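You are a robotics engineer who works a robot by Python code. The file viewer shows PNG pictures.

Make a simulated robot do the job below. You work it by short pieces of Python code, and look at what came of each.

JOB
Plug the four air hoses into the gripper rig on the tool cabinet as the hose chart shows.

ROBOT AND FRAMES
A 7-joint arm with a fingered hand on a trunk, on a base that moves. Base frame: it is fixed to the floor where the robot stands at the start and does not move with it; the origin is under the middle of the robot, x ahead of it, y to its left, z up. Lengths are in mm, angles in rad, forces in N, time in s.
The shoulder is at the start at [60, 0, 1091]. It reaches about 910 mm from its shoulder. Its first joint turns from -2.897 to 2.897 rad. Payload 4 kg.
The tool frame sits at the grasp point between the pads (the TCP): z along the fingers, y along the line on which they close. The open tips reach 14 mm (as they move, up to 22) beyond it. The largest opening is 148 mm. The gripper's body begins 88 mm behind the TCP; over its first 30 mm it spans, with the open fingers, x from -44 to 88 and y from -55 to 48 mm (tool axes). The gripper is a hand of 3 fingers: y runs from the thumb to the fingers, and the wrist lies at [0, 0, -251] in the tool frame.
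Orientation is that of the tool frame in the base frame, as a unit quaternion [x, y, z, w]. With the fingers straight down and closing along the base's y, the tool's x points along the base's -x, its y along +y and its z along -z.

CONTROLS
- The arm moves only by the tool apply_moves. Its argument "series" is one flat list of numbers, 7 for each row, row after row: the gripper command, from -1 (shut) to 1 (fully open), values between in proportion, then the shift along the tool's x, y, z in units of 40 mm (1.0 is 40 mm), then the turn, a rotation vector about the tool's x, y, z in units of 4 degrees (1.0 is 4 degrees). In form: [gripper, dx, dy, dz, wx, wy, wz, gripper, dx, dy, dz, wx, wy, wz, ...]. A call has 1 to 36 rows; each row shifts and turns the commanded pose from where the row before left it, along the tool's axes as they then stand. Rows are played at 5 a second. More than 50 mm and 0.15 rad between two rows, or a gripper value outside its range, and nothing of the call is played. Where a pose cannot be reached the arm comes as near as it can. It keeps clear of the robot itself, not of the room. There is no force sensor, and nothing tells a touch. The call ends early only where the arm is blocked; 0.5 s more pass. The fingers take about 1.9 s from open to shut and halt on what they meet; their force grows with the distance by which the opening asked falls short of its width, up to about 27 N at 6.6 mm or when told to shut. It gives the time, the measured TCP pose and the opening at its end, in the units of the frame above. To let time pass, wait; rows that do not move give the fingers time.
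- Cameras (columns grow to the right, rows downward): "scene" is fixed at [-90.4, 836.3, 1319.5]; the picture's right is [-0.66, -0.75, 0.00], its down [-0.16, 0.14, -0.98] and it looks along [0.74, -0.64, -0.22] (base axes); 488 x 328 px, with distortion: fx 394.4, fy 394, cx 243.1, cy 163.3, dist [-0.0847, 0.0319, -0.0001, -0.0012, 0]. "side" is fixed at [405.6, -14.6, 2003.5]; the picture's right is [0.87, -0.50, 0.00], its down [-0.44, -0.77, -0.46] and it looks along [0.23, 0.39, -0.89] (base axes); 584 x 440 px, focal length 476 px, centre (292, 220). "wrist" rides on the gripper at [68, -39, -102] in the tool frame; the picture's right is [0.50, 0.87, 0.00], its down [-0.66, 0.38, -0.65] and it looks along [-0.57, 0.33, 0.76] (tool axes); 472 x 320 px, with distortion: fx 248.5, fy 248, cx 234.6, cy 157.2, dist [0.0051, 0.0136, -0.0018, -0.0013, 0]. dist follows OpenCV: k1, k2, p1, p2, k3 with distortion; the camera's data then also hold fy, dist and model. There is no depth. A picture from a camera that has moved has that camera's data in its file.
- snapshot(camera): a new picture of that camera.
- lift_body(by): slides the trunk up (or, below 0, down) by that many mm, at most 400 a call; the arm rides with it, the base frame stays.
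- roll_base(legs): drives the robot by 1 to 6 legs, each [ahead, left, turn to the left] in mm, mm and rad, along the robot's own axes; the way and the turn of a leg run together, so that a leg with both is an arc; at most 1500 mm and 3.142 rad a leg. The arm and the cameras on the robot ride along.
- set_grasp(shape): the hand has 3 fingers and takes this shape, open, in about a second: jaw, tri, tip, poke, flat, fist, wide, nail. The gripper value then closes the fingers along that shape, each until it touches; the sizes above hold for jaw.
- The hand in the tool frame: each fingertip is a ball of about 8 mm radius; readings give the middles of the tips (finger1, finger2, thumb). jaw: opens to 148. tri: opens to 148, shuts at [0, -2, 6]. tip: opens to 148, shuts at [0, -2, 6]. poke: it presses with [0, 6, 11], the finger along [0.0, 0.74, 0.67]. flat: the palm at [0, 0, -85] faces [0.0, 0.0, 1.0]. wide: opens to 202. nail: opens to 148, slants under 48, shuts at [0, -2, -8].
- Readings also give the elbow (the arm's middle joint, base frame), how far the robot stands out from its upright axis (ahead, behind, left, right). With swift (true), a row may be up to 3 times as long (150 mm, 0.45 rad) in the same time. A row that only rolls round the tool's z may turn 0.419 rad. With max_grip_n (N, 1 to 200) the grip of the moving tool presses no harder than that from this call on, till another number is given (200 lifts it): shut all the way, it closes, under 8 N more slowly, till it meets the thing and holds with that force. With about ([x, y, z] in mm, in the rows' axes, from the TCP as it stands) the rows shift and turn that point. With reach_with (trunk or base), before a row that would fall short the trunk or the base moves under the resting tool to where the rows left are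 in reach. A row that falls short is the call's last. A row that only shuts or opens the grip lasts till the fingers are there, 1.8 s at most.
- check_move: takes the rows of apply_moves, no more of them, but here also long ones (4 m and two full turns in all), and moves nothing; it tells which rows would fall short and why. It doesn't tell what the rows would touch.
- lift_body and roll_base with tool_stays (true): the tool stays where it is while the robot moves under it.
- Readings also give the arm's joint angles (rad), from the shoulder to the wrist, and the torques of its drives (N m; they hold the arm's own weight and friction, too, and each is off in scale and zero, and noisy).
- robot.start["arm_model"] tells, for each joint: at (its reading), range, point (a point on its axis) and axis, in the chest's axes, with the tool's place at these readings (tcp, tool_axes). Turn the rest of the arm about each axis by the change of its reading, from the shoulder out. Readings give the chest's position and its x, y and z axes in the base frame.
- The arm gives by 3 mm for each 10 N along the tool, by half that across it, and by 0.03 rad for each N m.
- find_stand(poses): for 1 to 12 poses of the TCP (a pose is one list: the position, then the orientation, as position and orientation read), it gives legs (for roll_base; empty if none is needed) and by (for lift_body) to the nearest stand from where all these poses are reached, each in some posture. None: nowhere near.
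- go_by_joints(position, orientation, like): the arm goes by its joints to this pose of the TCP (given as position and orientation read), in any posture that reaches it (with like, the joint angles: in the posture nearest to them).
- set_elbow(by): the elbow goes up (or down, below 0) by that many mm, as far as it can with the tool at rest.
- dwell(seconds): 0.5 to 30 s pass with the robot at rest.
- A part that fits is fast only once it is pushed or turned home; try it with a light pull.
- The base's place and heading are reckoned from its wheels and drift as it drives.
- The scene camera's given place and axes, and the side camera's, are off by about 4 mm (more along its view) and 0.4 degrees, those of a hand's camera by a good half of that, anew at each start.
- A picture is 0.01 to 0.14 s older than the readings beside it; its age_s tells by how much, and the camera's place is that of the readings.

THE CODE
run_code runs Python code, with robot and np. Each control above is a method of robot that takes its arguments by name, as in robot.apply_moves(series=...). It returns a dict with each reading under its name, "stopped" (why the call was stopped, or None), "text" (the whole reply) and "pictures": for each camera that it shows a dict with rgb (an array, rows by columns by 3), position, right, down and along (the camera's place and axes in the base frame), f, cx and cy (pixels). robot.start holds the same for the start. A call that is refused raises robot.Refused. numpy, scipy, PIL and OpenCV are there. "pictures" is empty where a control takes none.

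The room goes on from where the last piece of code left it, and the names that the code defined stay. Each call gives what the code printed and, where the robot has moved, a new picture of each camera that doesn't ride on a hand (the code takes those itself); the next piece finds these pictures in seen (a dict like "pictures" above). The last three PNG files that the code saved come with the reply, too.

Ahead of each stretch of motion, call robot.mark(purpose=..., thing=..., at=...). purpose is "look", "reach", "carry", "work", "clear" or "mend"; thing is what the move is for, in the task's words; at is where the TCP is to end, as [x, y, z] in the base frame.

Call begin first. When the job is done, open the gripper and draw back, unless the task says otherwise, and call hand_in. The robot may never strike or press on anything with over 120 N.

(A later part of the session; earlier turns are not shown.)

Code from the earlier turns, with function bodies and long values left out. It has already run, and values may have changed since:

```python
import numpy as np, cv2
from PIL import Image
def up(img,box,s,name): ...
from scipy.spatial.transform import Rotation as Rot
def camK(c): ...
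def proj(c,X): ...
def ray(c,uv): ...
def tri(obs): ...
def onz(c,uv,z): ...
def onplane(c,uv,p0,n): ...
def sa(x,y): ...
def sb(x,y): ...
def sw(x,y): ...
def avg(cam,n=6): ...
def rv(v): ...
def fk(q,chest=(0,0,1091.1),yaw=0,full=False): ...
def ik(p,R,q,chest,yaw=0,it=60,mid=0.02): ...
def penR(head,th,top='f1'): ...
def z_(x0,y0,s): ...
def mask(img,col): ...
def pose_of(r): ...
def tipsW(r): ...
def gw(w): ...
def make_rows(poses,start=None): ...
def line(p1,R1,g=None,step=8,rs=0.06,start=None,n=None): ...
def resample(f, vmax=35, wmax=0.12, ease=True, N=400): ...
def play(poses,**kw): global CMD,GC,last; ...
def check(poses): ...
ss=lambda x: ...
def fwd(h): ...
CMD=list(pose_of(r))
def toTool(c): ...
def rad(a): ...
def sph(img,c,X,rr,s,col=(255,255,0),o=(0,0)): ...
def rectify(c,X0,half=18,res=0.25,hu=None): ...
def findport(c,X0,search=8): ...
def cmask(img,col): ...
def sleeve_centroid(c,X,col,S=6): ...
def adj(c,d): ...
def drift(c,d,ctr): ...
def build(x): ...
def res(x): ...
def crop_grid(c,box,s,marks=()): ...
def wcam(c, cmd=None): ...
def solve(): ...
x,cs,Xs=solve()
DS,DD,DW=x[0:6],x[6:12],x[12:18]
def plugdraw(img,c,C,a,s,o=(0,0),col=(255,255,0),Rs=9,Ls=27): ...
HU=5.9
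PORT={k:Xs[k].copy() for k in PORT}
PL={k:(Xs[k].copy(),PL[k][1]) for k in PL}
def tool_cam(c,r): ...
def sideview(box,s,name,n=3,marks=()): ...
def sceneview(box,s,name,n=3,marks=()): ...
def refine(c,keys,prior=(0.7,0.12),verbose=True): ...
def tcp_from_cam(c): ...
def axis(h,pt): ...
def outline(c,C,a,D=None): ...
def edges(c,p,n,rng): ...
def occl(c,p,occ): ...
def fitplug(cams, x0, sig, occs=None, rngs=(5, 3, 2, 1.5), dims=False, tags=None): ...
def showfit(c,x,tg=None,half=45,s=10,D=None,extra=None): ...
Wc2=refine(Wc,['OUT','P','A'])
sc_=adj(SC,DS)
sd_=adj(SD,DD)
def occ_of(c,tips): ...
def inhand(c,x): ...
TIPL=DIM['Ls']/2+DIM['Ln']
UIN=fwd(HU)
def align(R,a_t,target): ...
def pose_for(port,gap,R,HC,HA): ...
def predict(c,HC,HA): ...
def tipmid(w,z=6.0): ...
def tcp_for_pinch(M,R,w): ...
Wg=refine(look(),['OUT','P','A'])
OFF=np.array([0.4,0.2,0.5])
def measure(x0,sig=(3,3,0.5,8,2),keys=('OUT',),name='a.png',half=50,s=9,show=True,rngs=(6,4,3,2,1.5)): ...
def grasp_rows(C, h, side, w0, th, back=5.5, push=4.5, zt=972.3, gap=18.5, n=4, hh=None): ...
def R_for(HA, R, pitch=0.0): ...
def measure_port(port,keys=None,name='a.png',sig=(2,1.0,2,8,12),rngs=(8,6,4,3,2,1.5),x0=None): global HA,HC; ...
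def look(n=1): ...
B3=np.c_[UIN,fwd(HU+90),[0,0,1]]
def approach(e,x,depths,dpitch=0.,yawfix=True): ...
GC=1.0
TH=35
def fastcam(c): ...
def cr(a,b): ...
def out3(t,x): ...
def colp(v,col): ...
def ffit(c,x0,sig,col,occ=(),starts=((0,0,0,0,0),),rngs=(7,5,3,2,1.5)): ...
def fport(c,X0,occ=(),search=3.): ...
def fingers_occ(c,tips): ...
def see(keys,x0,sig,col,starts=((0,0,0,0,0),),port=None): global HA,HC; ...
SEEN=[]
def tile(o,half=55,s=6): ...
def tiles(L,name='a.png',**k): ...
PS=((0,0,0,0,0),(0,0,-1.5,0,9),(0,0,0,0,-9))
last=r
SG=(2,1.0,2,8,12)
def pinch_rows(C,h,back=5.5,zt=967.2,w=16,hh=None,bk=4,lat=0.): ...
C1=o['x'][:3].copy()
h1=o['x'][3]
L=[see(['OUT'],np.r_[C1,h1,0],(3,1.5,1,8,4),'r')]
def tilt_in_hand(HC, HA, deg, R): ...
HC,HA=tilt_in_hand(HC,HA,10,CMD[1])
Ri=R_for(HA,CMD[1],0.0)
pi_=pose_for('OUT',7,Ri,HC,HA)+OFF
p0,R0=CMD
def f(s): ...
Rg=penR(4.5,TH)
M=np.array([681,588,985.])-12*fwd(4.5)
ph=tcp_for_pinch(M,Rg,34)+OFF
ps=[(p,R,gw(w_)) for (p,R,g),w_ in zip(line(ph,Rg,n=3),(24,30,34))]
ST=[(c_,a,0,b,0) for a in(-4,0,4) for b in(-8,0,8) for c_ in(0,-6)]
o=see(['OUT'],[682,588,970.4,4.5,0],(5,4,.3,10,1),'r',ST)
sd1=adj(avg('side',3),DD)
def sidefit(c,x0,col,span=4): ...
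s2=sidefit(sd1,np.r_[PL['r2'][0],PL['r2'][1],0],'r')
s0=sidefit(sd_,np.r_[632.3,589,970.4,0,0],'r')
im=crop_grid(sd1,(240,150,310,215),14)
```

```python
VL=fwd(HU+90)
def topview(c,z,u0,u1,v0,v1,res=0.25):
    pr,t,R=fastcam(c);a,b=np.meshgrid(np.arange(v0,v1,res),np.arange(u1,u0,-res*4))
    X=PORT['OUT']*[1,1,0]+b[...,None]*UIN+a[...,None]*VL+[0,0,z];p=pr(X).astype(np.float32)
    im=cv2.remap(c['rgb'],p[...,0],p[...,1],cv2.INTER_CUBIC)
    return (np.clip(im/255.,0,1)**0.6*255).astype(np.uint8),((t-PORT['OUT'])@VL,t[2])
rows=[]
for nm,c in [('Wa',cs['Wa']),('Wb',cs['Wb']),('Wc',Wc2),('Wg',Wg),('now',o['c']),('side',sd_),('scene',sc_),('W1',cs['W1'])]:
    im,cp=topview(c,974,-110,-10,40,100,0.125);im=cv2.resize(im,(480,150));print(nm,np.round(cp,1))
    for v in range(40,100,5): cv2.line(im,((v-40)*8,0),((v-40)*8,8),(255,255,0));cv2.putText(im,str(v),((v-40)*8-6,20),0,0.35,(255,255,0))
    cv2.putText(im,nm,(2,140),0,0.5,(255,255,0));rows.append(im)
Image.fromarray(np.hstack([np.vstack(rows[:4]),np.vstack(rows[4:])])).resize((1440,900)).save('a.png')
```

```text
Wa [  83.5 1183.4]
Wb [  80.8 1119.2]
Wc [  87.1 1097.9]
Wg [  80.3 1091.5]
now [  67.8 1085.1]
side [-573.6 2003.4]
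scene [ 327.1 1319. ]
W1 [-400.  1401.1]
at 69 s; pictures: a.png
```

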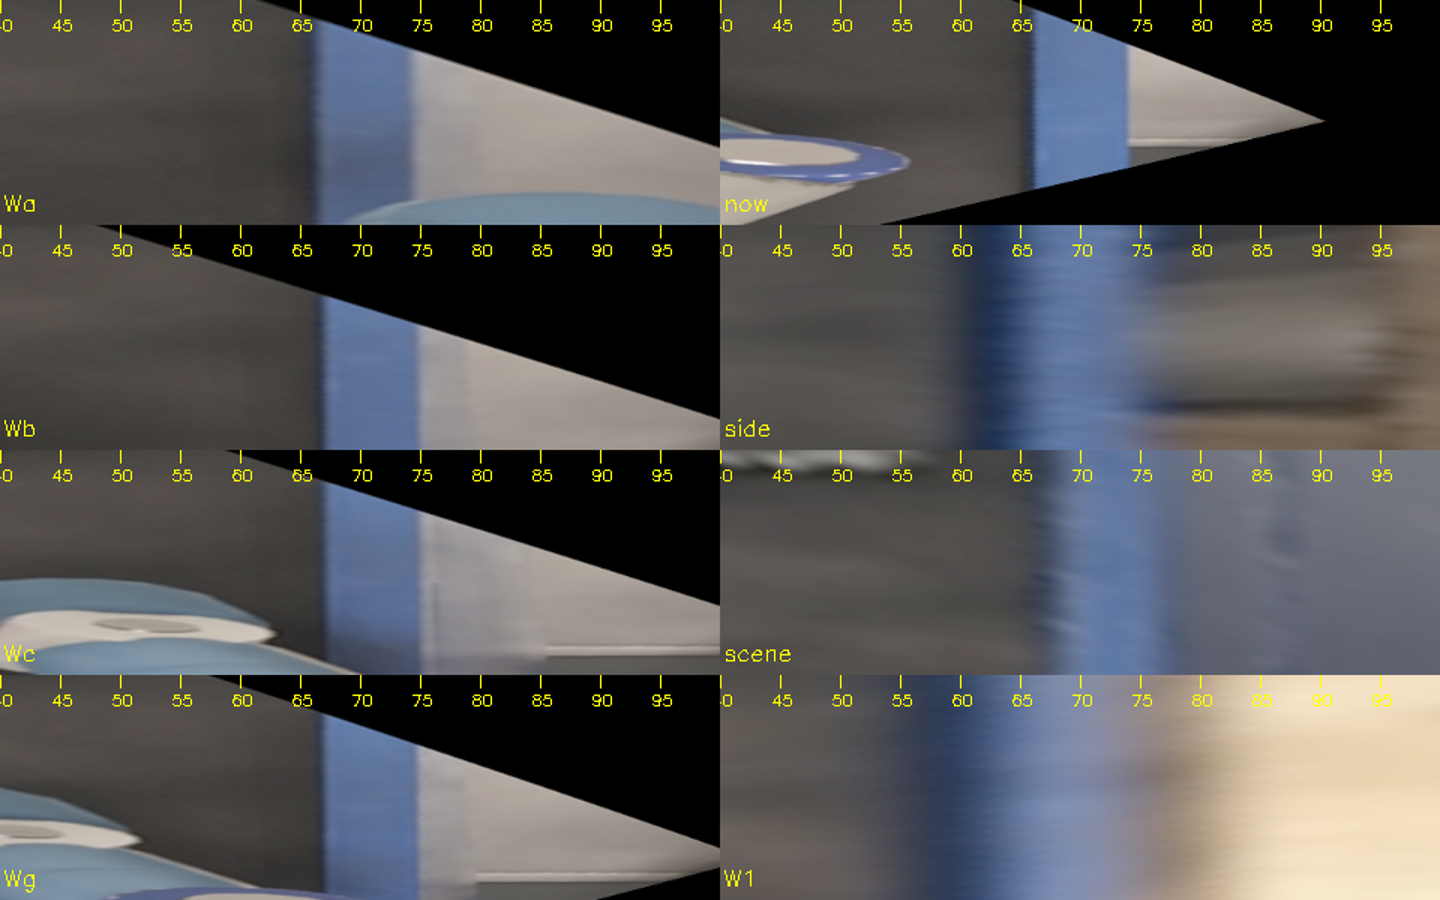

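```python
def gripped(r):
    T=np.array(r['fingertips']);return np.linalg.norm(T[1]-T[2]),T[0]@rad(30)
def wait_grip(dmax=28.0,rmax=13.2,n=4):
    global last
    for i in range(n):
        d,rt=gripped(last)
        if d<dmax and rt<rmax: return True
        last=robot.dwell(seconds=0.5);print('  wait',last['time_s'],last['grip_width'],last['fingertips'])
    d,rt=gripped(last);return d<dmax and rt<rmax
def cage_rows(S,h,ztop,back=6.,s=6.2,clear=5.,vmax=16):
    # S: where the sleeve's centre is to lie on the ridge; ztop: the ridge's top
    R1=penR(h,TH);zc=ztop+7.4;M=np.array([S[0],S[1],zc])-back*fwd(h)
    pA=tcp_for_pinch(M+[0,0,0.3],R1,15)+OFF;pB=tcp_for_pinch(M-[0,0,s],R1,13)+OFF
    p0,R0=CMD;d=pA-p0
    def f(t):
        p=p0+d*np.array([ss((t-0.08)/0.8),ss((t-0.08)/0.8),0]);p[2]=p0[2]+(d[2]+clear)*ss(t/0.3)-clear*ss((t-0.75)/0.25)
        return p,R0@rv(Rot.from_matrix(R0.T@R1).as_rotvec()*ss(t)),GC
    ps=resample(f,vmax=vmax,N=150)
    return ps,[(pA+(pB-pA)*k,R1,g) for k,g in((.3,gw(20)),(.75,gw(20)),(1,gw(20)),(1,-1),(1,-1))]
C1=o['x'][:3].copy();h1=o['x'][3]
r=play(pinch_rows(C1,h1,back=6,w=13.5,bk=2),max_grip_n=4.5)
ok=wait_grip()
L=[see(['OUT'],np.r_[C1,h1,0],(3,1.5,1,8,4),'r')]
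if ok:
    S=PORT['OUT']-36*UIN+70.5*VL
    robot.mark(purpose='mend',thing='red hose plug, deeper grip on the rim',at=[S[0]-4,S[1],983])
    a,b=cage_rows(S,HU,972)
    r=play(a)
    L.append(see([],None,SG,'r',PS))
    if L[-1]['ok']:
        r=play(b,max_grip_n=6)
        last=robot.dwell(seconds=0.6);print(last['grip_width'],last['fingertips'],last['joint torques'])
        L.append(see([],np.r_[S[0],S[1],979.4,HU,0],(4,2,1,10,6),'r',[(0,0,0,0,0),(0,0,0,8,0),(0,0,0,-8,0)]))
tiles(L)
```

```text
t 70.5 p [671.9 587.8 977.7] err [-0.31 -0.11 -0.2 ] rot err deg [ 0.06  0.07 -0.11] w 19.7
 tips [[11.0, 6.4, 3.8], [-12.5, 8.3, 4.8], [0.1, -15.0, 4.6]] q [-1.031, 0.805, -0.45, 1.763, 1.086, -0.302, 0.611] tq [0.42, -15.52, -2.38, -3.17, -0.01, -0.43, 0.12]
  ports ['OUT'] cmd-true [ 0.49  0.45 -0.52] plug [678.37 587.97 970.38   6.93   1.54] q [1.   0.84] tips [[4.2, -0.0, 16.2], [-6.9, -13.1, -0.0], [-6.9, 13.4, -0.5]]
t 72.6 p [660.9 656.2 989.5] err [ 0.3  -1.64 -0.49] rot err deg [ 0.01  0.08 -0.21] w 17.1
 tips [[11.3, 6.8, 4.4], [-12.5, 8.3, 4.8], [0.1, -15.0, 4.6]] q [-1.15, 0.874, -0.494, 1.585, 1.719, -0.3, 0.068] tq [-1.13, -18.09, -3.15, -4.87, -0.24, -0.41, 0.13]
  ports [] cmd-true [-0.25  1.12  0.28] plug [668.74 657.91 981.36  13.75   4.83] q [1.   0.87] tips [[4.5, -1.1, 16.3], [-9.7, -12.6, 0.9], [-6.6, 13.7, 0.2]]
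t 74.3 p [659.5 655.9 983. ] err [-0.81 -1.91 -0.08] rot err deg [ 0.01  0.08 -0.21] w 16.4
 tips [[11.3, 6.8, 4.4], [-12.7, 8.0, 5.4], [-0.1, -15.1, 6.2]] q [-1.176, 0.899, -0.531, 1.587, 1.707, -0.276, 0.11] tq [-0.29, -17.82, -3.73, -5.02, -0.18, -0.65, 0.11]
16.4 [[11.3, 6.8, 4.4], [-12.7, 8.0, 5.4], [0.3, -13.6, 5.4]] [-0.64, -18.28, -3.61, -4.62, -0.17, -0.63, 0.13]
  ports [] cmd-true [ 0.35  1.06 -0.3 ] plug [668.51 659.01 979.99  18.14  -1.17] q [1.   0.78] tips [[1.8, -2.1, 11.7], [-11.2, -12.5, -5.7], [-5.5, 12.0, -5.2]]
at 75 s; pictures: scene, side, a.png
```

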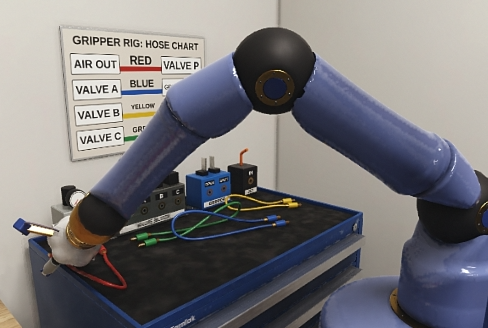

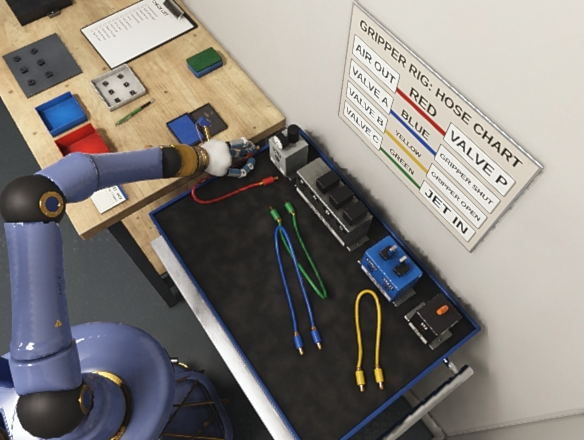

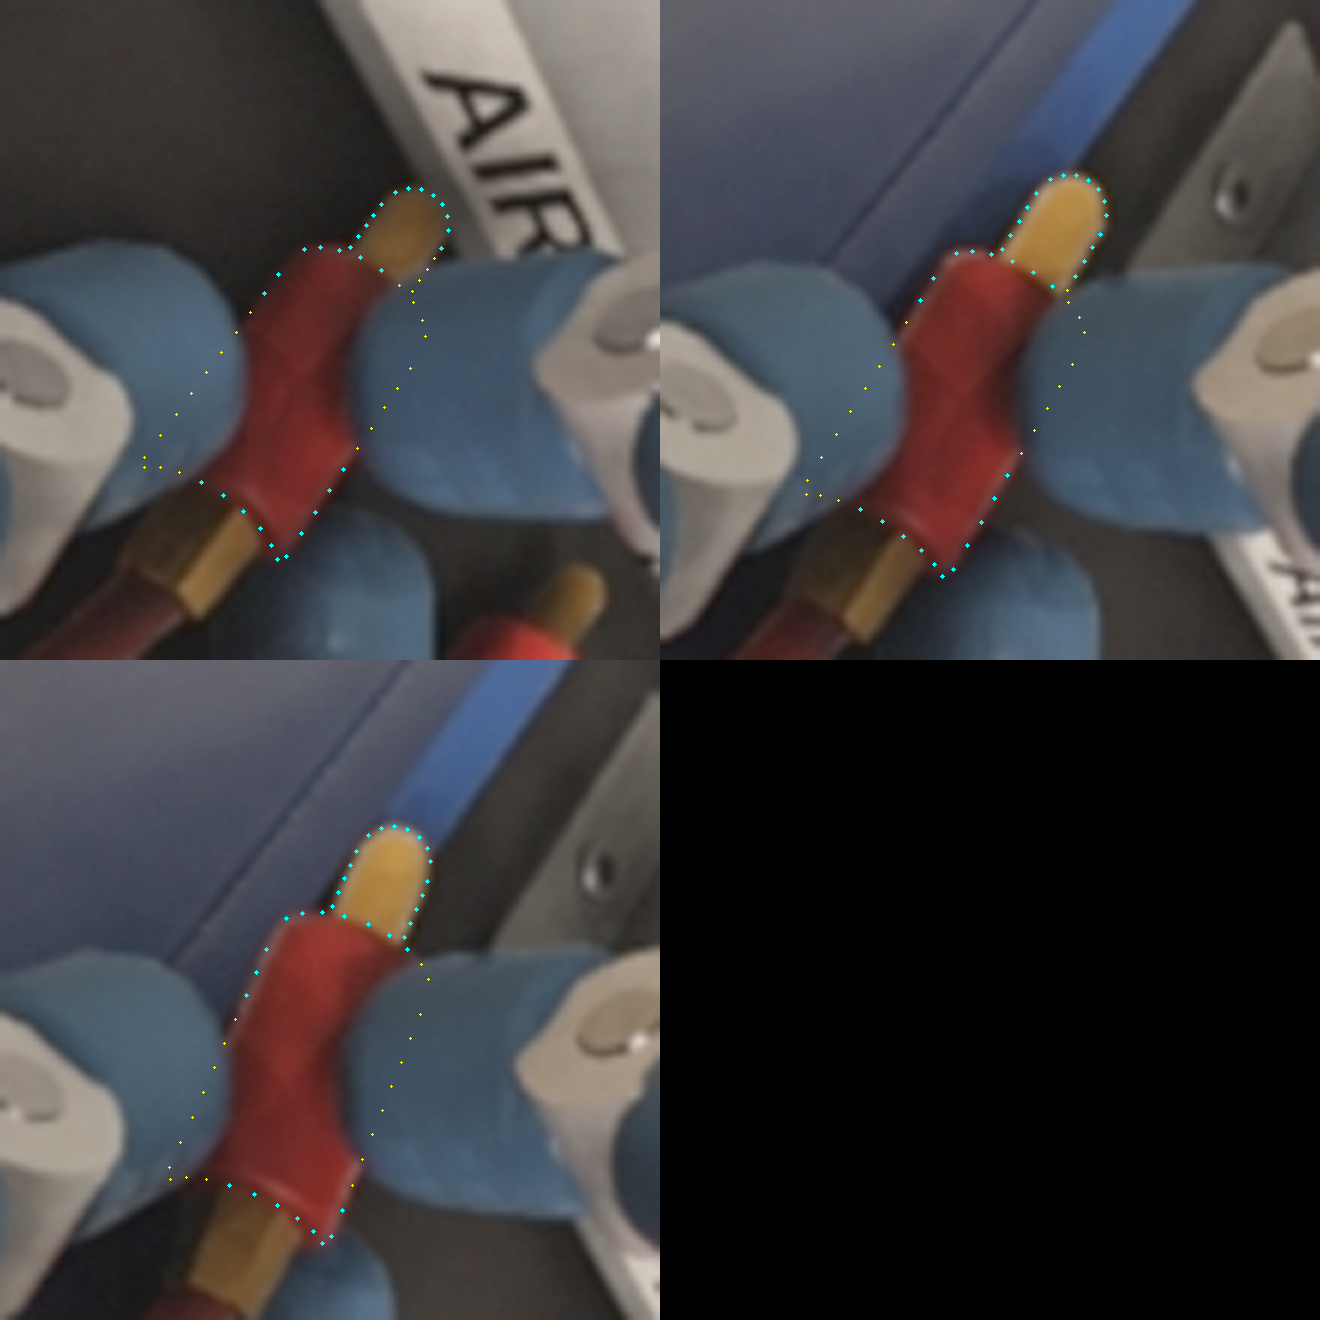

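```python
robot.mark(purpose='carry',thing='red hose plug to AIR OUT',at=[690,591,1016])
Ri=penR(HU-3,35)
pi_=pose_for('OUT',10,Ri,HC,HA)+OFF-2*VL
p0,R0=CMD
def f(s):
    d=pi_-p0
    return p0+np.array([d[0]*s,d[1]*ss(s),d[2]*(1-(1-s)**2.5)]),R0@rv(Rot.from_matrix(R0.T@Ri).as_rotvec()*ss(s)),GC
r=play(resample(f,vmax=15,N=100))
PS=[(0,0,0,a,b) for a in(0,-9,9) for b in (0,-9,9)]
SG=(2.5,1.2,2,12,12)
o=see(['OUT'],None,SG,'r',PS,'OUT');L=[o]
tiles(L,s=8)
```

```text
t 77.3 p [ 667.3  579.1 1015.7] err [ 3.08 -0.57 -0.54] rot err deg [-0.19  0.34 -0.04] w 15.6
 tips [[12.2, 6.1, 5.0], [-12.7, 8.0, 5.4], [0.3, -13.6, 5.4]] q [-1.197, 0.775, -0.665, 1.777, 1.45, -0.192, 0.333] tq [-0.49, -16.21, -3.65, -4.98, -0.02, -0.89, 0.03]
  ports ['OUT'] cmd-true [-1.3   0.68  0.25] plug [ 674.79  580.6  1011.25   18.62   -3.14] q [1.   0.66] tips [[1.7, -1.0, 13.1], [-12.3, -11.5, -4.7], [-5.2, 12.7, -4.1]]
  NIPPLE (in,left,up) [-8.11 -1.36 -2.1 ] yaw 12.7 pitch -3.1
at 78 s; pictures: scene, side, a.png
```

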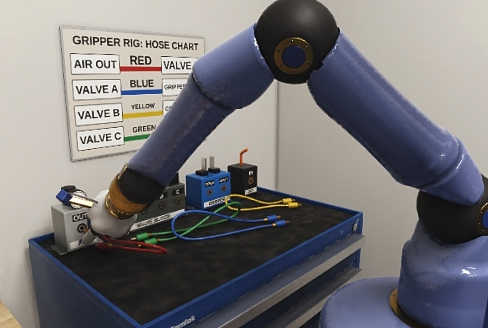

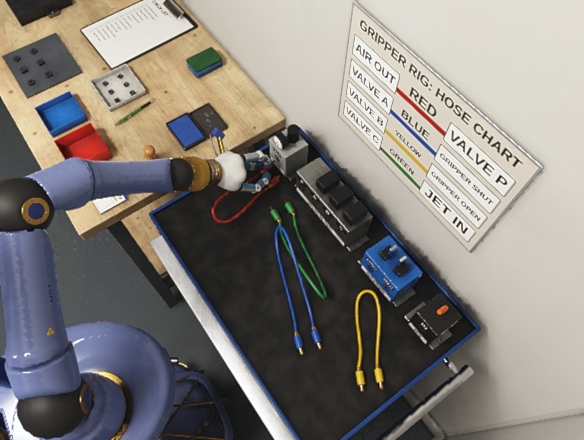

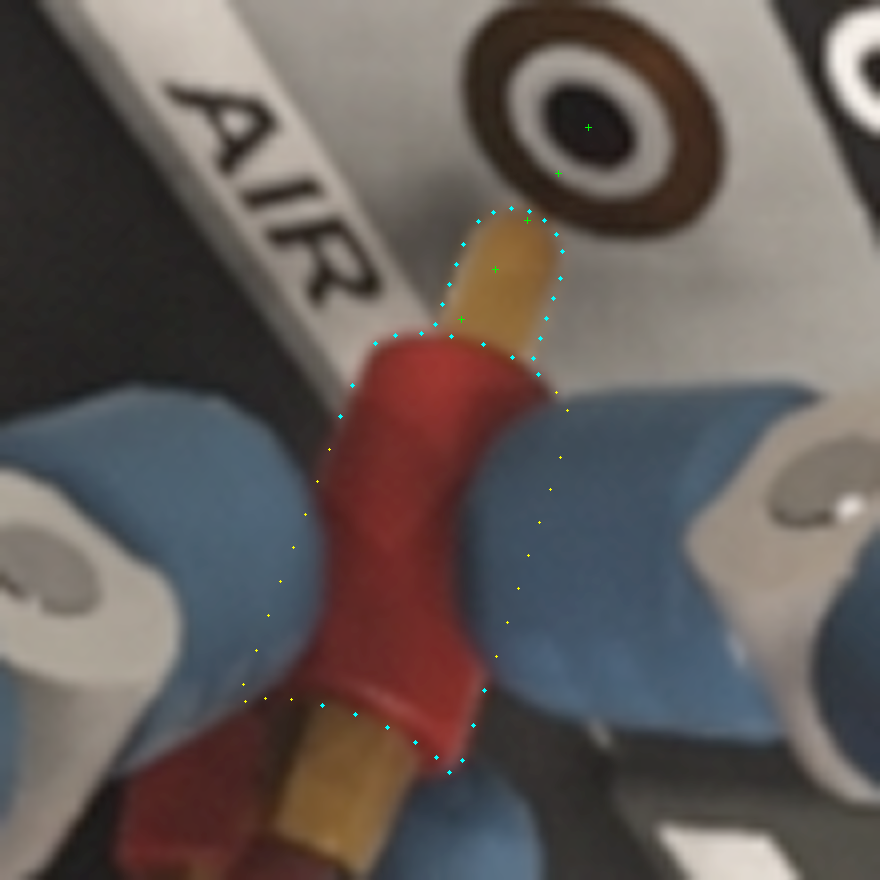

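```python
robot.mark(purpose='work',thing='red hose plug into AIR OUT',at=[688,594,1016])
def approach(o,depths,nfix=2,yaw=1.,pitch=1.,bias=(0,0)):
    e=o['e'];x=o['x'];tipT=HC+HA*TIPL;p0,R0=CMD
    tip0=p0+R0@tipT
    R1=rv(fwd(HU+90)*np.radians(x[4]*pitch))@rv([0,0,np.radians(HU-x[3])*yaw])@R0
    ps=[]
    for i,d in enumerate(depths):
        s=min(1,(i+1)/nfix)
        R=R0@rv(Rot.from_matrix(R0.T@R1).as_rotvec()*s)
        ps.append((tip0+B3@np.array([d-e[0],(bias[0]-e[1])*s,(bias[1]-e[2])*s])-R@tipT,R,GC))
    return ps
PS=[(0,0,0,a,b) for a in(0,-7,7) for b in (0,-7,7)]
o=see(['OUT'],None,SG,'r',PS,'OUT');L=[o]
if o['ok']:
    r=play(approach(o,[-7,-6,-5,-3.5],nfix=3,yaw=0.9))
    o=see(['OUT'],None,SG,'r',PS,'OUT');L.append(o)
if o['ok'] and np.hypot(*o['e'][1:])<4:
    r=play(approach(o,[-2.5,-0.5,2,5],nfix=1,yaw=0,pitch=0))
    o=see(['OUT'],None,SG,'r',PS,'OUT');L.append(o)
tiles(L)
```

```text
ports ['OUT'] cmd-true [-1.33  0.56  0.34] plug [ 676.37  579.9  1009.83   18.26   -4.11] q [1.  0.7] tips [[0.2, 0.3, 14.3], [-13.5, -10.3, -3.7], [-6.6, 13.9, -2.9]]
  NIPPLE (in,left,up) [-6.6 -2.4 -4. ] yaw 12.4 pitch -4.1
t 78.9 p [ 665.9  589.3 1016.4] err [ 0.47 -0.51 -1.02] rot err deg [-0.18 -0.   -0.43] w 16.0
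 tips [[11.7, 6.0, 4.4], [-13.8, 8.4, 5.5], [0.3, -13.6, 5.4]] q [-1.21, 0.846, -0.595, 1.658, 1.859, -0.436, 0.108] tq [-0.22, -17.81, -3.49, -5.11, -0.26, -0.6, 0.06]
  ports [] cmd-true [-0.5   0.44  0.46] plug [ 677.39  588.13 1011.52    9.11    2.74] q [1.   0.66] tips [[-0.2, 0.3, 14.5], [-14.9, -10.6, -3.5], [-6.4, 14.1, -2.5]]
  NIPPLE (in,left,up) [-4.08  1.18  1.09] yaw 3.2 pitch 2.7
t 80.5 p [ 674.5  589.5 1015.5] err [-0.08 -0.07 -0.83] rot err deg [-0.15  0.09 -0.03] w 15.5
 tips [[11.7, 6.0, 4.4], [-13.8, 8.4, 5.5], [0.3, -13.6, 5.4]] q [-1.196, 0.862, -0.597, 1.628, 1.885, -0.426, 0.077] tq [-0.33, -17.49, -4.24, -5.48, -0.33, -0.58, 0.09]
  ports [] cmd-true [0.26 0.05 0.64] plug [ 685.61  588.35 1010.13    5.58   -2.06] q [1.   0.75] tips [[-1.3, 0.2, 14.5], [-13.6, -11.5, -4.6], [-6.9, 13.7, -2.9]]
  NIPPLE (in,left,up) [ 4.17 -1.2  -2.68] yaw -0.3 pitch -2.1
at 81 s; pictures: scene, side, a.png
```

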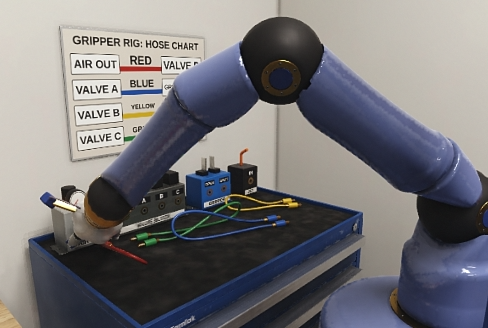

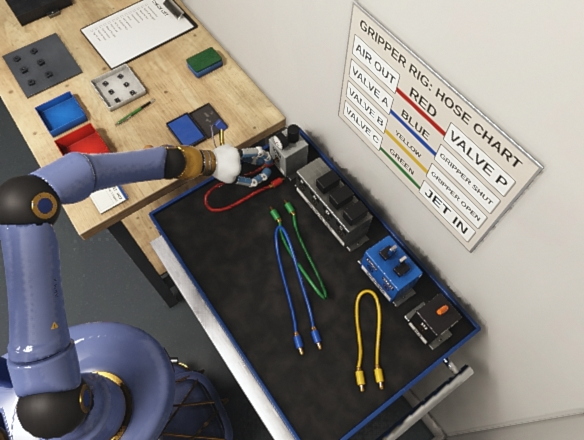

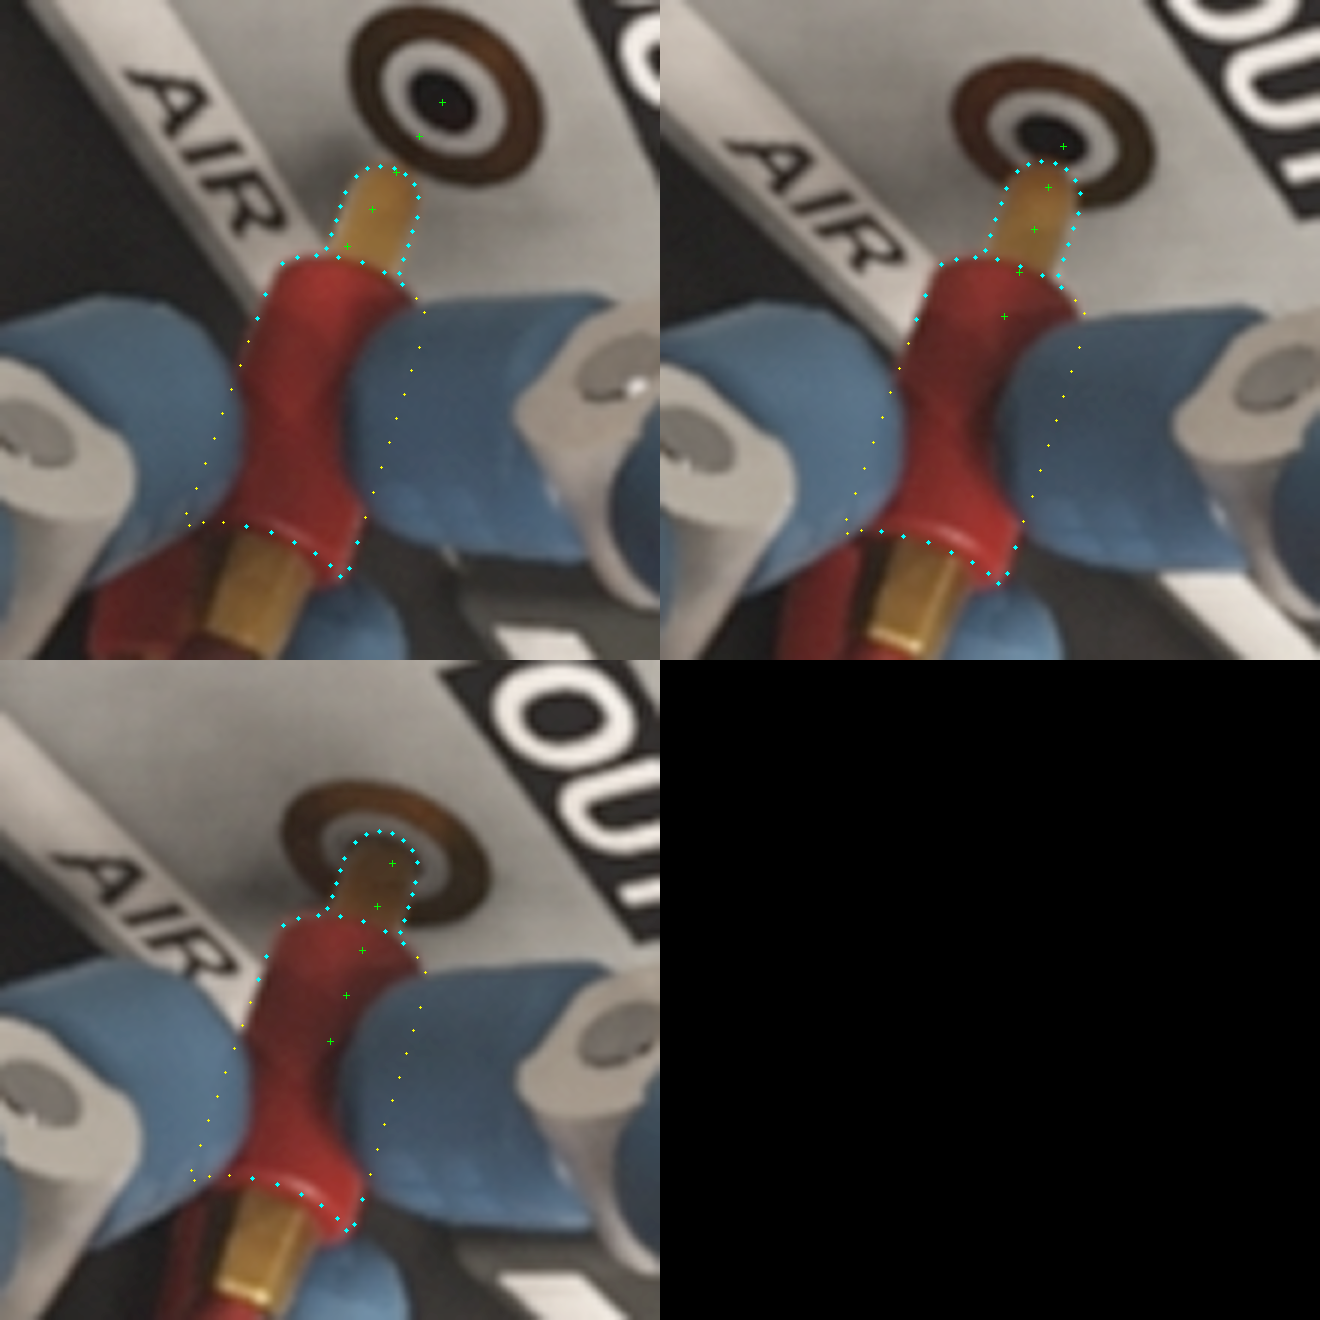

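```python
def see(keys,x0,sig,col,starts=((0,0,0,0,0),),port=None,inport=False):
    global HC,HA
    c=look(1);oc=fingers_occ(c,last['fingertips']);used=[]
    held=x0 is None
    if held: x0=predict(c,HC,HA)
    score,x,sd,qual,dr=ffit(c,x0,sig,col,oc[0]+oc[2],starts)
    a=axis(x[3],x[4]);po=[(x[:3]+a*t,4.2) for t in (16,19,22,25)]+[(x[:3]+a*t,8.5) for t in (-8,0,5,9)] if qual[0]>0.6 else []
    Am=np.eye(3)/0.8**2;bm=np.zeros(3)
    for k in keys:
        d,sc,vis=fport(c,PORT[k],oc[0]+oc[1]+oc[2]+po)
        if sc>0.72 and vis>0.35 and np.linalg.norm(d)<3.8:
            v=PORT[k]-c['position'];L=np.linalg.norm(v);v/=L;Mx=(np.eye(3)-np.outer(v,v))/(0.05+L/900)**2
            Am+=Mx;bm+=Mx@(-d);used.append((k,round(float(sc),2)))
    dd=np.linalg.solve(Am,bm);c['position']=c['position']+dd
    if held: x=x+np.r_[dd,0,0]
    elif used:
        oc=fingers_occ(c,last['fingertips']);score,x,sd,qual,dr=ffit(c,x0,sig,col,oc[0]+oc[2],[x+np.r_[dd,0,0]-x0],rngs=(3,2,1.5))
    pt,Rt=tcp_from_cam(c)
    T=np.array(last['fingertips'])@Rt.T+pt;a=axis(x[3],x[4]);l=fwd(x[3]+90);u=cr(a,l)
    o=dict(c=c,x=x,sd=sd,qual=qual,dr=dr,tips=(T-x[:3])@np.c_[a,l,u],port=port,tcp=pt,ok=qual[0]>0.7 and qual[1]>0.4,used=used)
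    print('  ports',used,'cmd-true',CMD[0]-pt,'plug',x,'q',np.round(qual,2),'tips',o['tips'].round(1).tolist())
    if port:
        o['e']=(x[:3]+a*TIPL-PORT[port])@B3;print('  NIPPLE (in,left,up)',o['e'],'yaw',round(x[3]-HU,1),'pitch',round(x[4],1))
    if o['ok']: HC,HA=inhand(c,x)
    SEEN.append(o);return o
r=play(line(CMD[0]+UIN*6,CMD[1],step=2))
o=see(['OUT'],None,(2.5,1.2,1.5,6,6),'r',port='OUT');L=[o]
tiles(L,s=8)
```

```text
t 81.7 p [ 679.7  590.7 1015.6] err [-0.85  0.51 -0.73] rot err deg [-0.14  0.03 -0.28] w 14.7
 tips [[10.1, 6.3, 4.4], [-13.8, 6.3, 6.2], [0.8, -12.7, 5.5]] q [-1.176, 0.869, -0.585, 1.607, 1.894, -0.428, 0.056] tq [0.67, -18.13, -4.97, -6.13, -0.56, -0.74, 0.08]
  ports [] cmd-true [ 0.67 -0.16 -0.15] plug [ 691.71  588.68 1010.43    5.26   -3.85] q [0.8  0.59] tips [[-3.1, -0.1, 13.8], [-13.4, -9.3, -5.8], [-7.0, 13.5, -1.9]]
  NIPPLE (in,left,up) [10.23 -1.64 -3.27] yaw -0.6 pitch -3.8
at 82 s; pictures: scene, side, a.png
```

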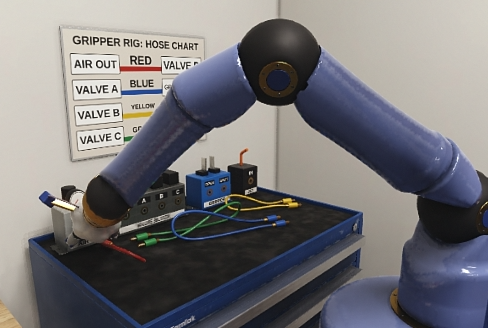

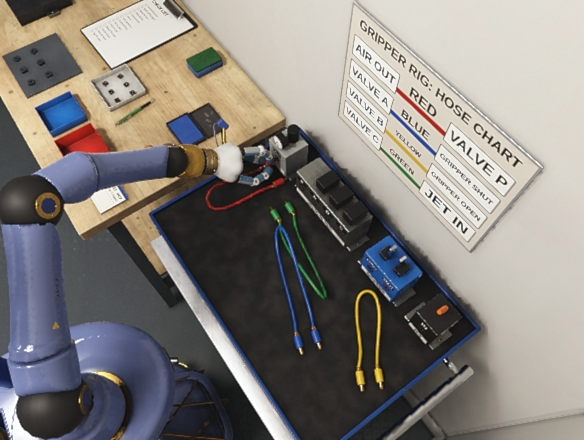

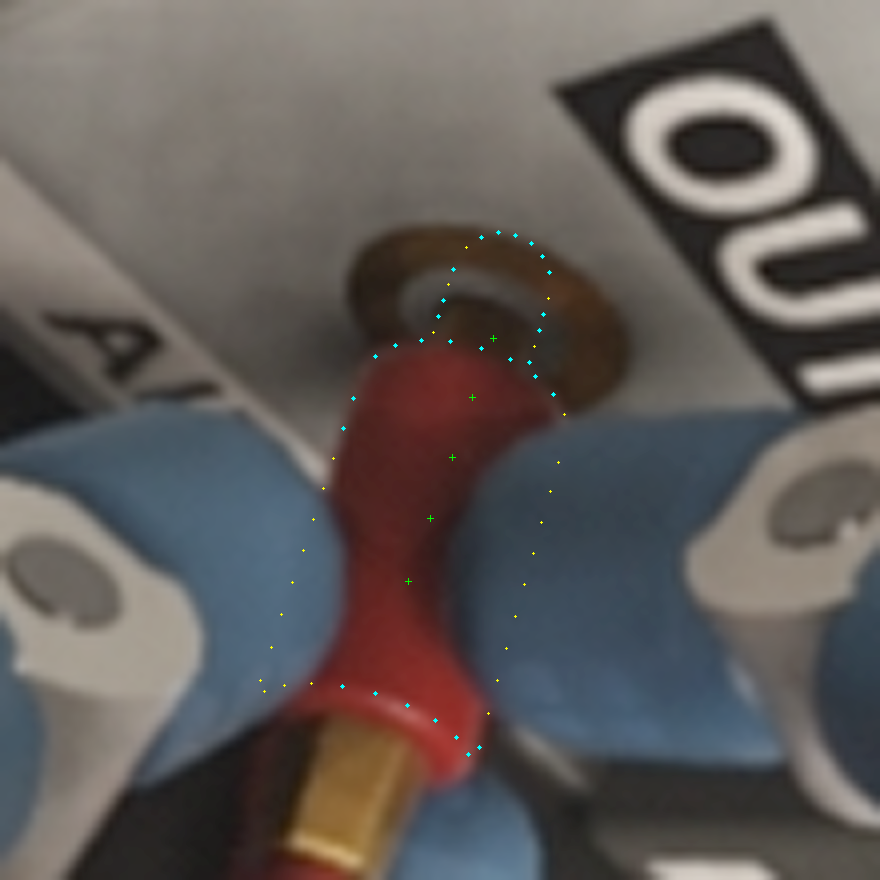

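```python
r=play(line(CMD[0]+UIN*9,CMD[1],step=3),max_grip_n=10)
def shot(port,name='a.png',half=50,s=9):
    c=look(2);uv=proj(c,PORT[port]-UIN*12)[0];x0=int(np.clip(uv[0]-half,0,472-2*half));y0=int(np.clip(uv[1]-half,0,320-2*half))
    im=crop_grid(c,(x0,y0,x0+2*half,y0+2*half),s)
    if name: Image.fromarray(im).save(name)
    return c,im
c,_=shot('OUT')
sideview((240,130,310,195),14,'b.png',n=2);
```

```text
t 82.7 p [ 687.   592.3 1015.5] err [-2.5   1.19 -0.83] rot err deg [-0.14  0.03 -0.28] w 16.7
 tips [[10.1, 6.3, 4.4], [-13.6, 7.1, 4.5], [0.8, -12.7, 5.5]] q [-1.154, 0.878, -0.571, 1.58, 1.904, -0.431, 0.035] tq [2.42, -17.0, -5.77, -6.63, -0.79, -0.35, 0.13]
at 83 s; pictures: scene, side, a.png, b.png
```

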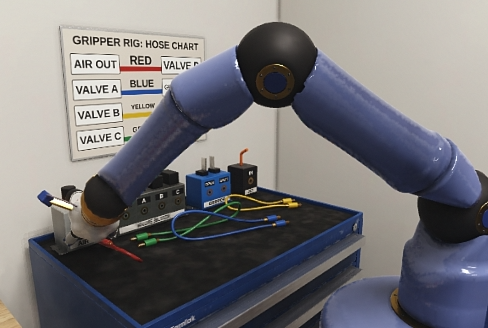

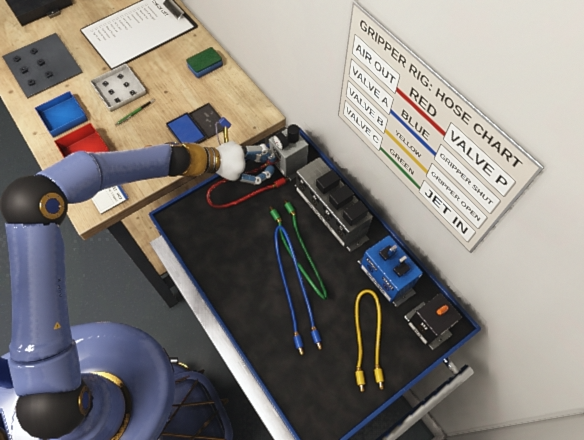

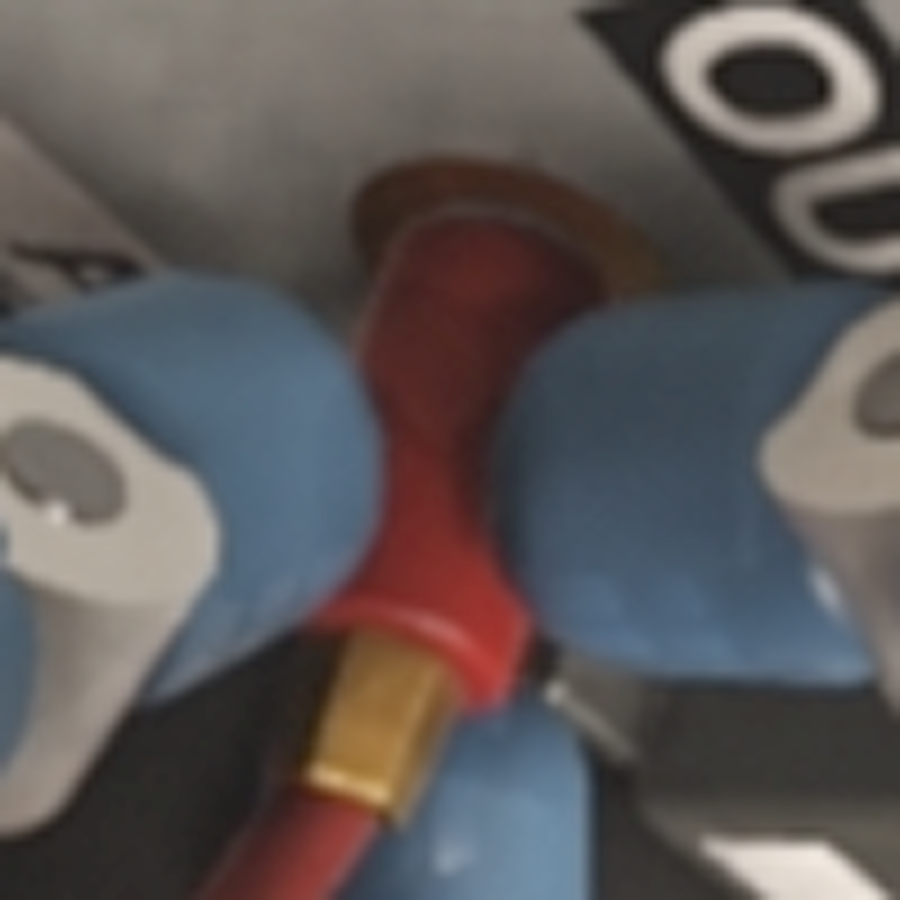

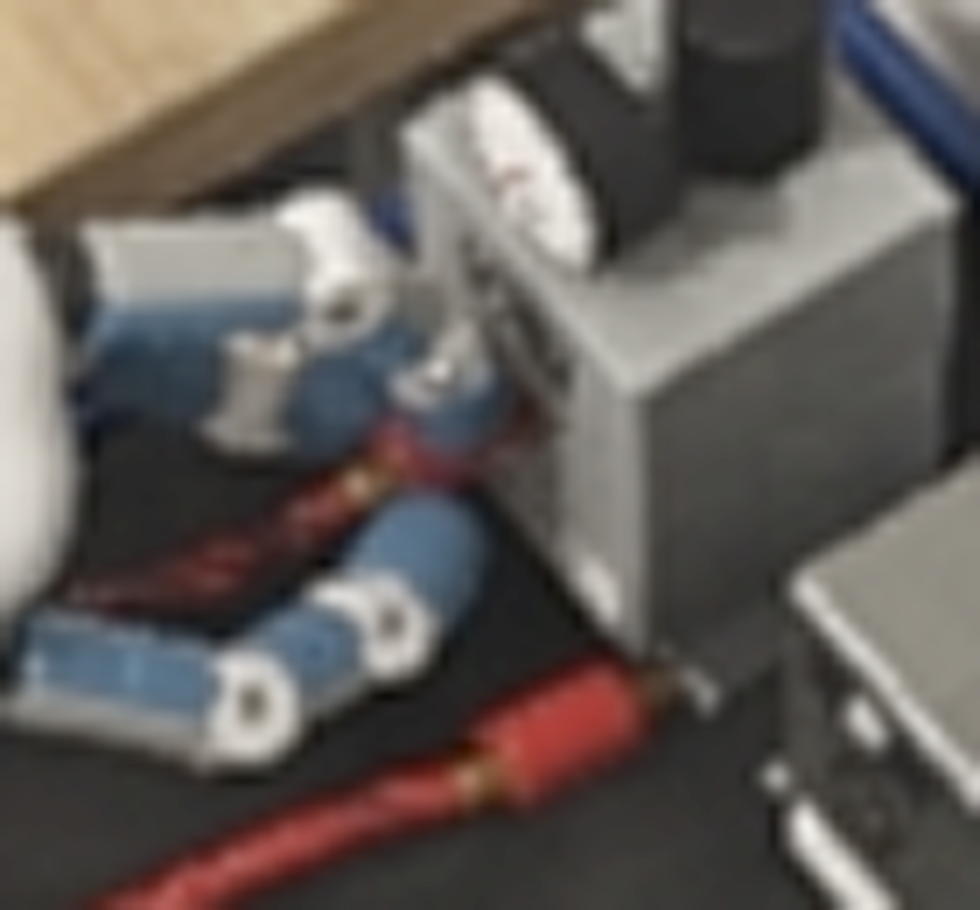

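```python
import inspect
print(SG,PS,ST,TH,HC,HA)
c,im=shot('OUT','a.png',half=60,s=7)
Image.fromarray(c['rgb']).resize((944,640),Image.LANCZOS).save('b.png')
```

```text
(2.5, 1.2, 2, 12, 12) [(0, 0, 0, 0, 0), (0, 0, 0, 0, -7), (0, 0, 0, 0, 7), (0, 0, 0, -7, 0), (0, 0, 0, -7, -7), (0, 0, 0, -7, 7), (0, 0, 0, 7, 0), (0, 0, 0, 7, -7), (0, 0, 0, 7, 7)] [(0, -4, 0, -8, 0), (-6, -4, 0, -8, 0), (0, -4, 0, 0, 0), (-6, -4, 0, 0, 0), (0, -4, 0, 8, 0), (-6, -4, 0, 8, 0), (0, 0, 0, -8, 0), (-6, 0, 0, -8, 0), (0, 0, 0, 0, 0), (-6, 0, 0, 0, 0), (0, 0, 0, 8, 0), (-6, 0, 0, 8, 0), (0, 4, 0, -8, 0), (-6, 4, 0, -8, 0), (0, 4, 0, 0, 0), (-6, 4, 0, 0, 0), (0, 4, 0, 8, 0), (-6, 4, 0, 8, 0)] 35 [ 0.85  0.49 13.36] [0.5  0.02 0.87]
at 83 s; pictures: a.png, b.png
```

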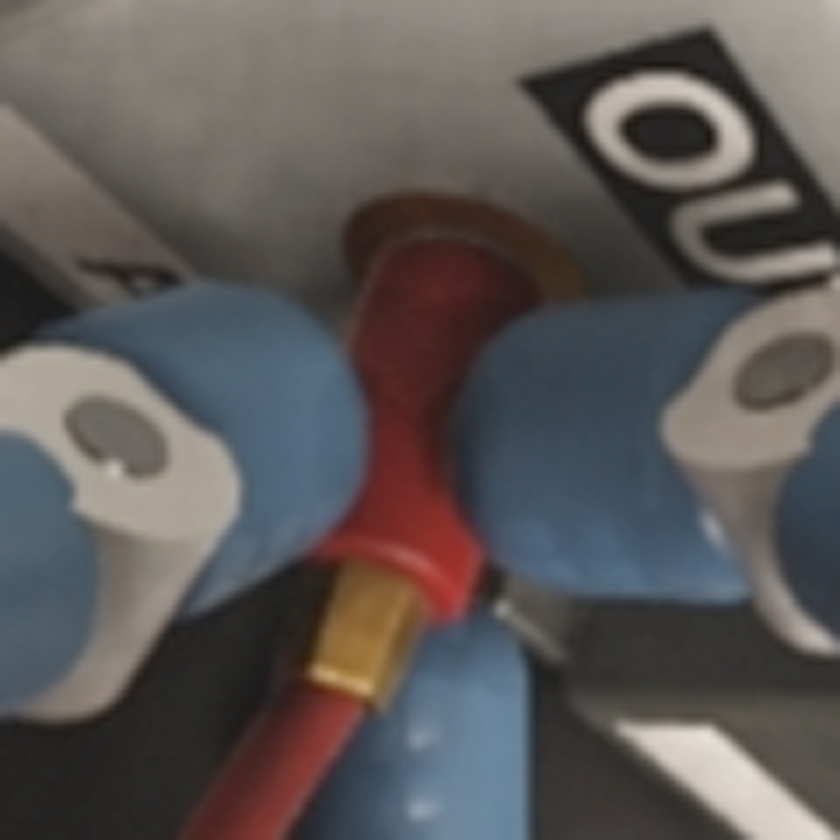

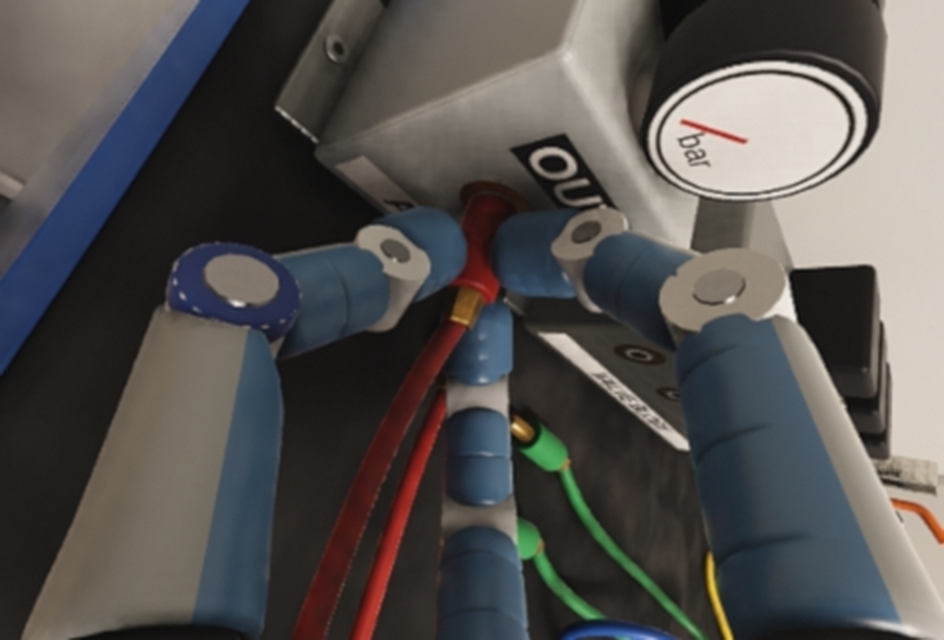

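```python
def force(r,base=None):
    q=np.array(r['joint angles']);pp,RR,pts,ax=fk(q,r['chest position'],0,True)
    J=np.cross(ax,pp-pts)/1000
    return J@UIN
print('lever along UIN',force(last))
robot.mark(purpose='work',thing='red hose plug into AIR OUT',at=(CMD[0]+UIN*5).tolist())
p0,R0=CMD
r=play([(p0+UIN*d,R0,-1) for d in (2.5,5)],max_grip_n=14)
c1,im1=shot('OUT',None,half=45,s=7)
Image.fromarray(im1).save('a.png')
```

```text
lever along UIN [ 0.27 -0.06 -0.26 -0.21 -0.06 -0.01  0.  ]
t 83.6 p [ 688.1  591.8 1016. ] err [-6.38  0.17 -0.33] rot err deg [-0.11  0.02 -0.11] w 17.3
 tips [[9.2, 5.8, 2.6], [-13.6, 7.1, 4.5], [0.2, -12.5, 3.8]] q [-1.143, 0.881, -0.562, 1.566, 1.913, -0.438, 0.021] tq [3.27, -18.38, -6.38, -8.76, -1.13, -0.34, 0.03]
at 84 s; pictures: scene, side, a.png
```

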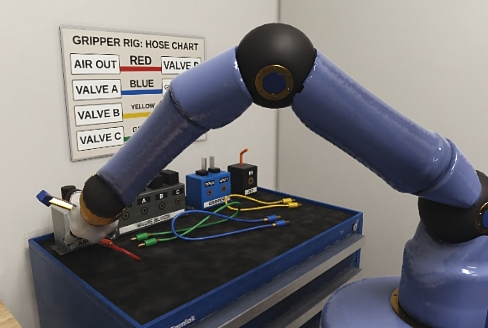

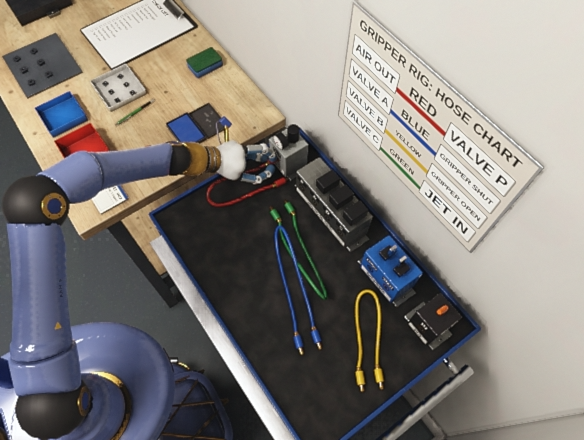

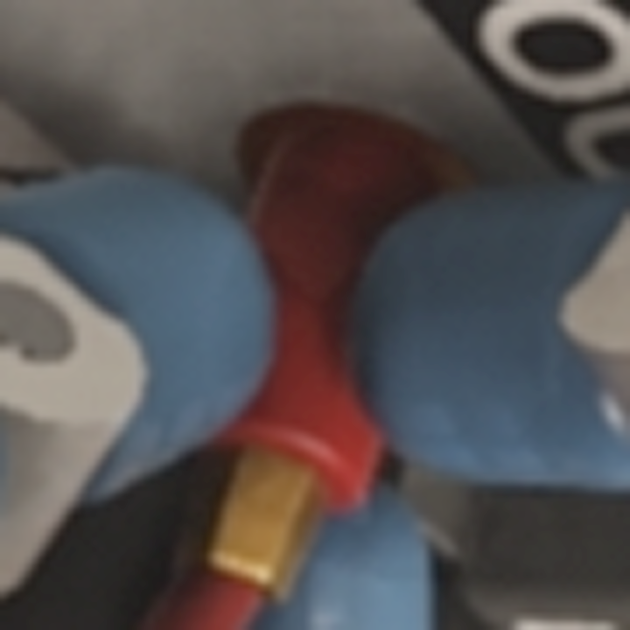

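```python
robot.mark(purpose='work',thing='light pull on the red plug in AIR OUT',at=(CMD[0]-UIN*13).tolist())
p0,R0=CMD
r=play([(p0-UIN*d,R0,-1) for d in (5,10,13)],max_grip_n=10)
c2,im2=shot('OUT',None,half=45,s=7)
Image.fromarray(np.hstack([im1,im2])).save('a.png')
```

```text
t 84.7 p [ 684.8  590.  1015.7] err [ 3.25 -0.29 -0.63] rot err deg [-0.09 -0.08 -0.09] w 15.8
 tips [[11.0, 5.3, 4.1], [-11.3, 8.2, 5.3], [-0.2, -13.9, 5.5]] q [-1.168, 0.873, -0.583, 1.599, 1.881, -0.428, 0.066] tq [-1.57, -16.39, -2.21, -2.65, 0.17, -0.64, 0.04]
at 85 s; pictures: scene, side, a.png
```

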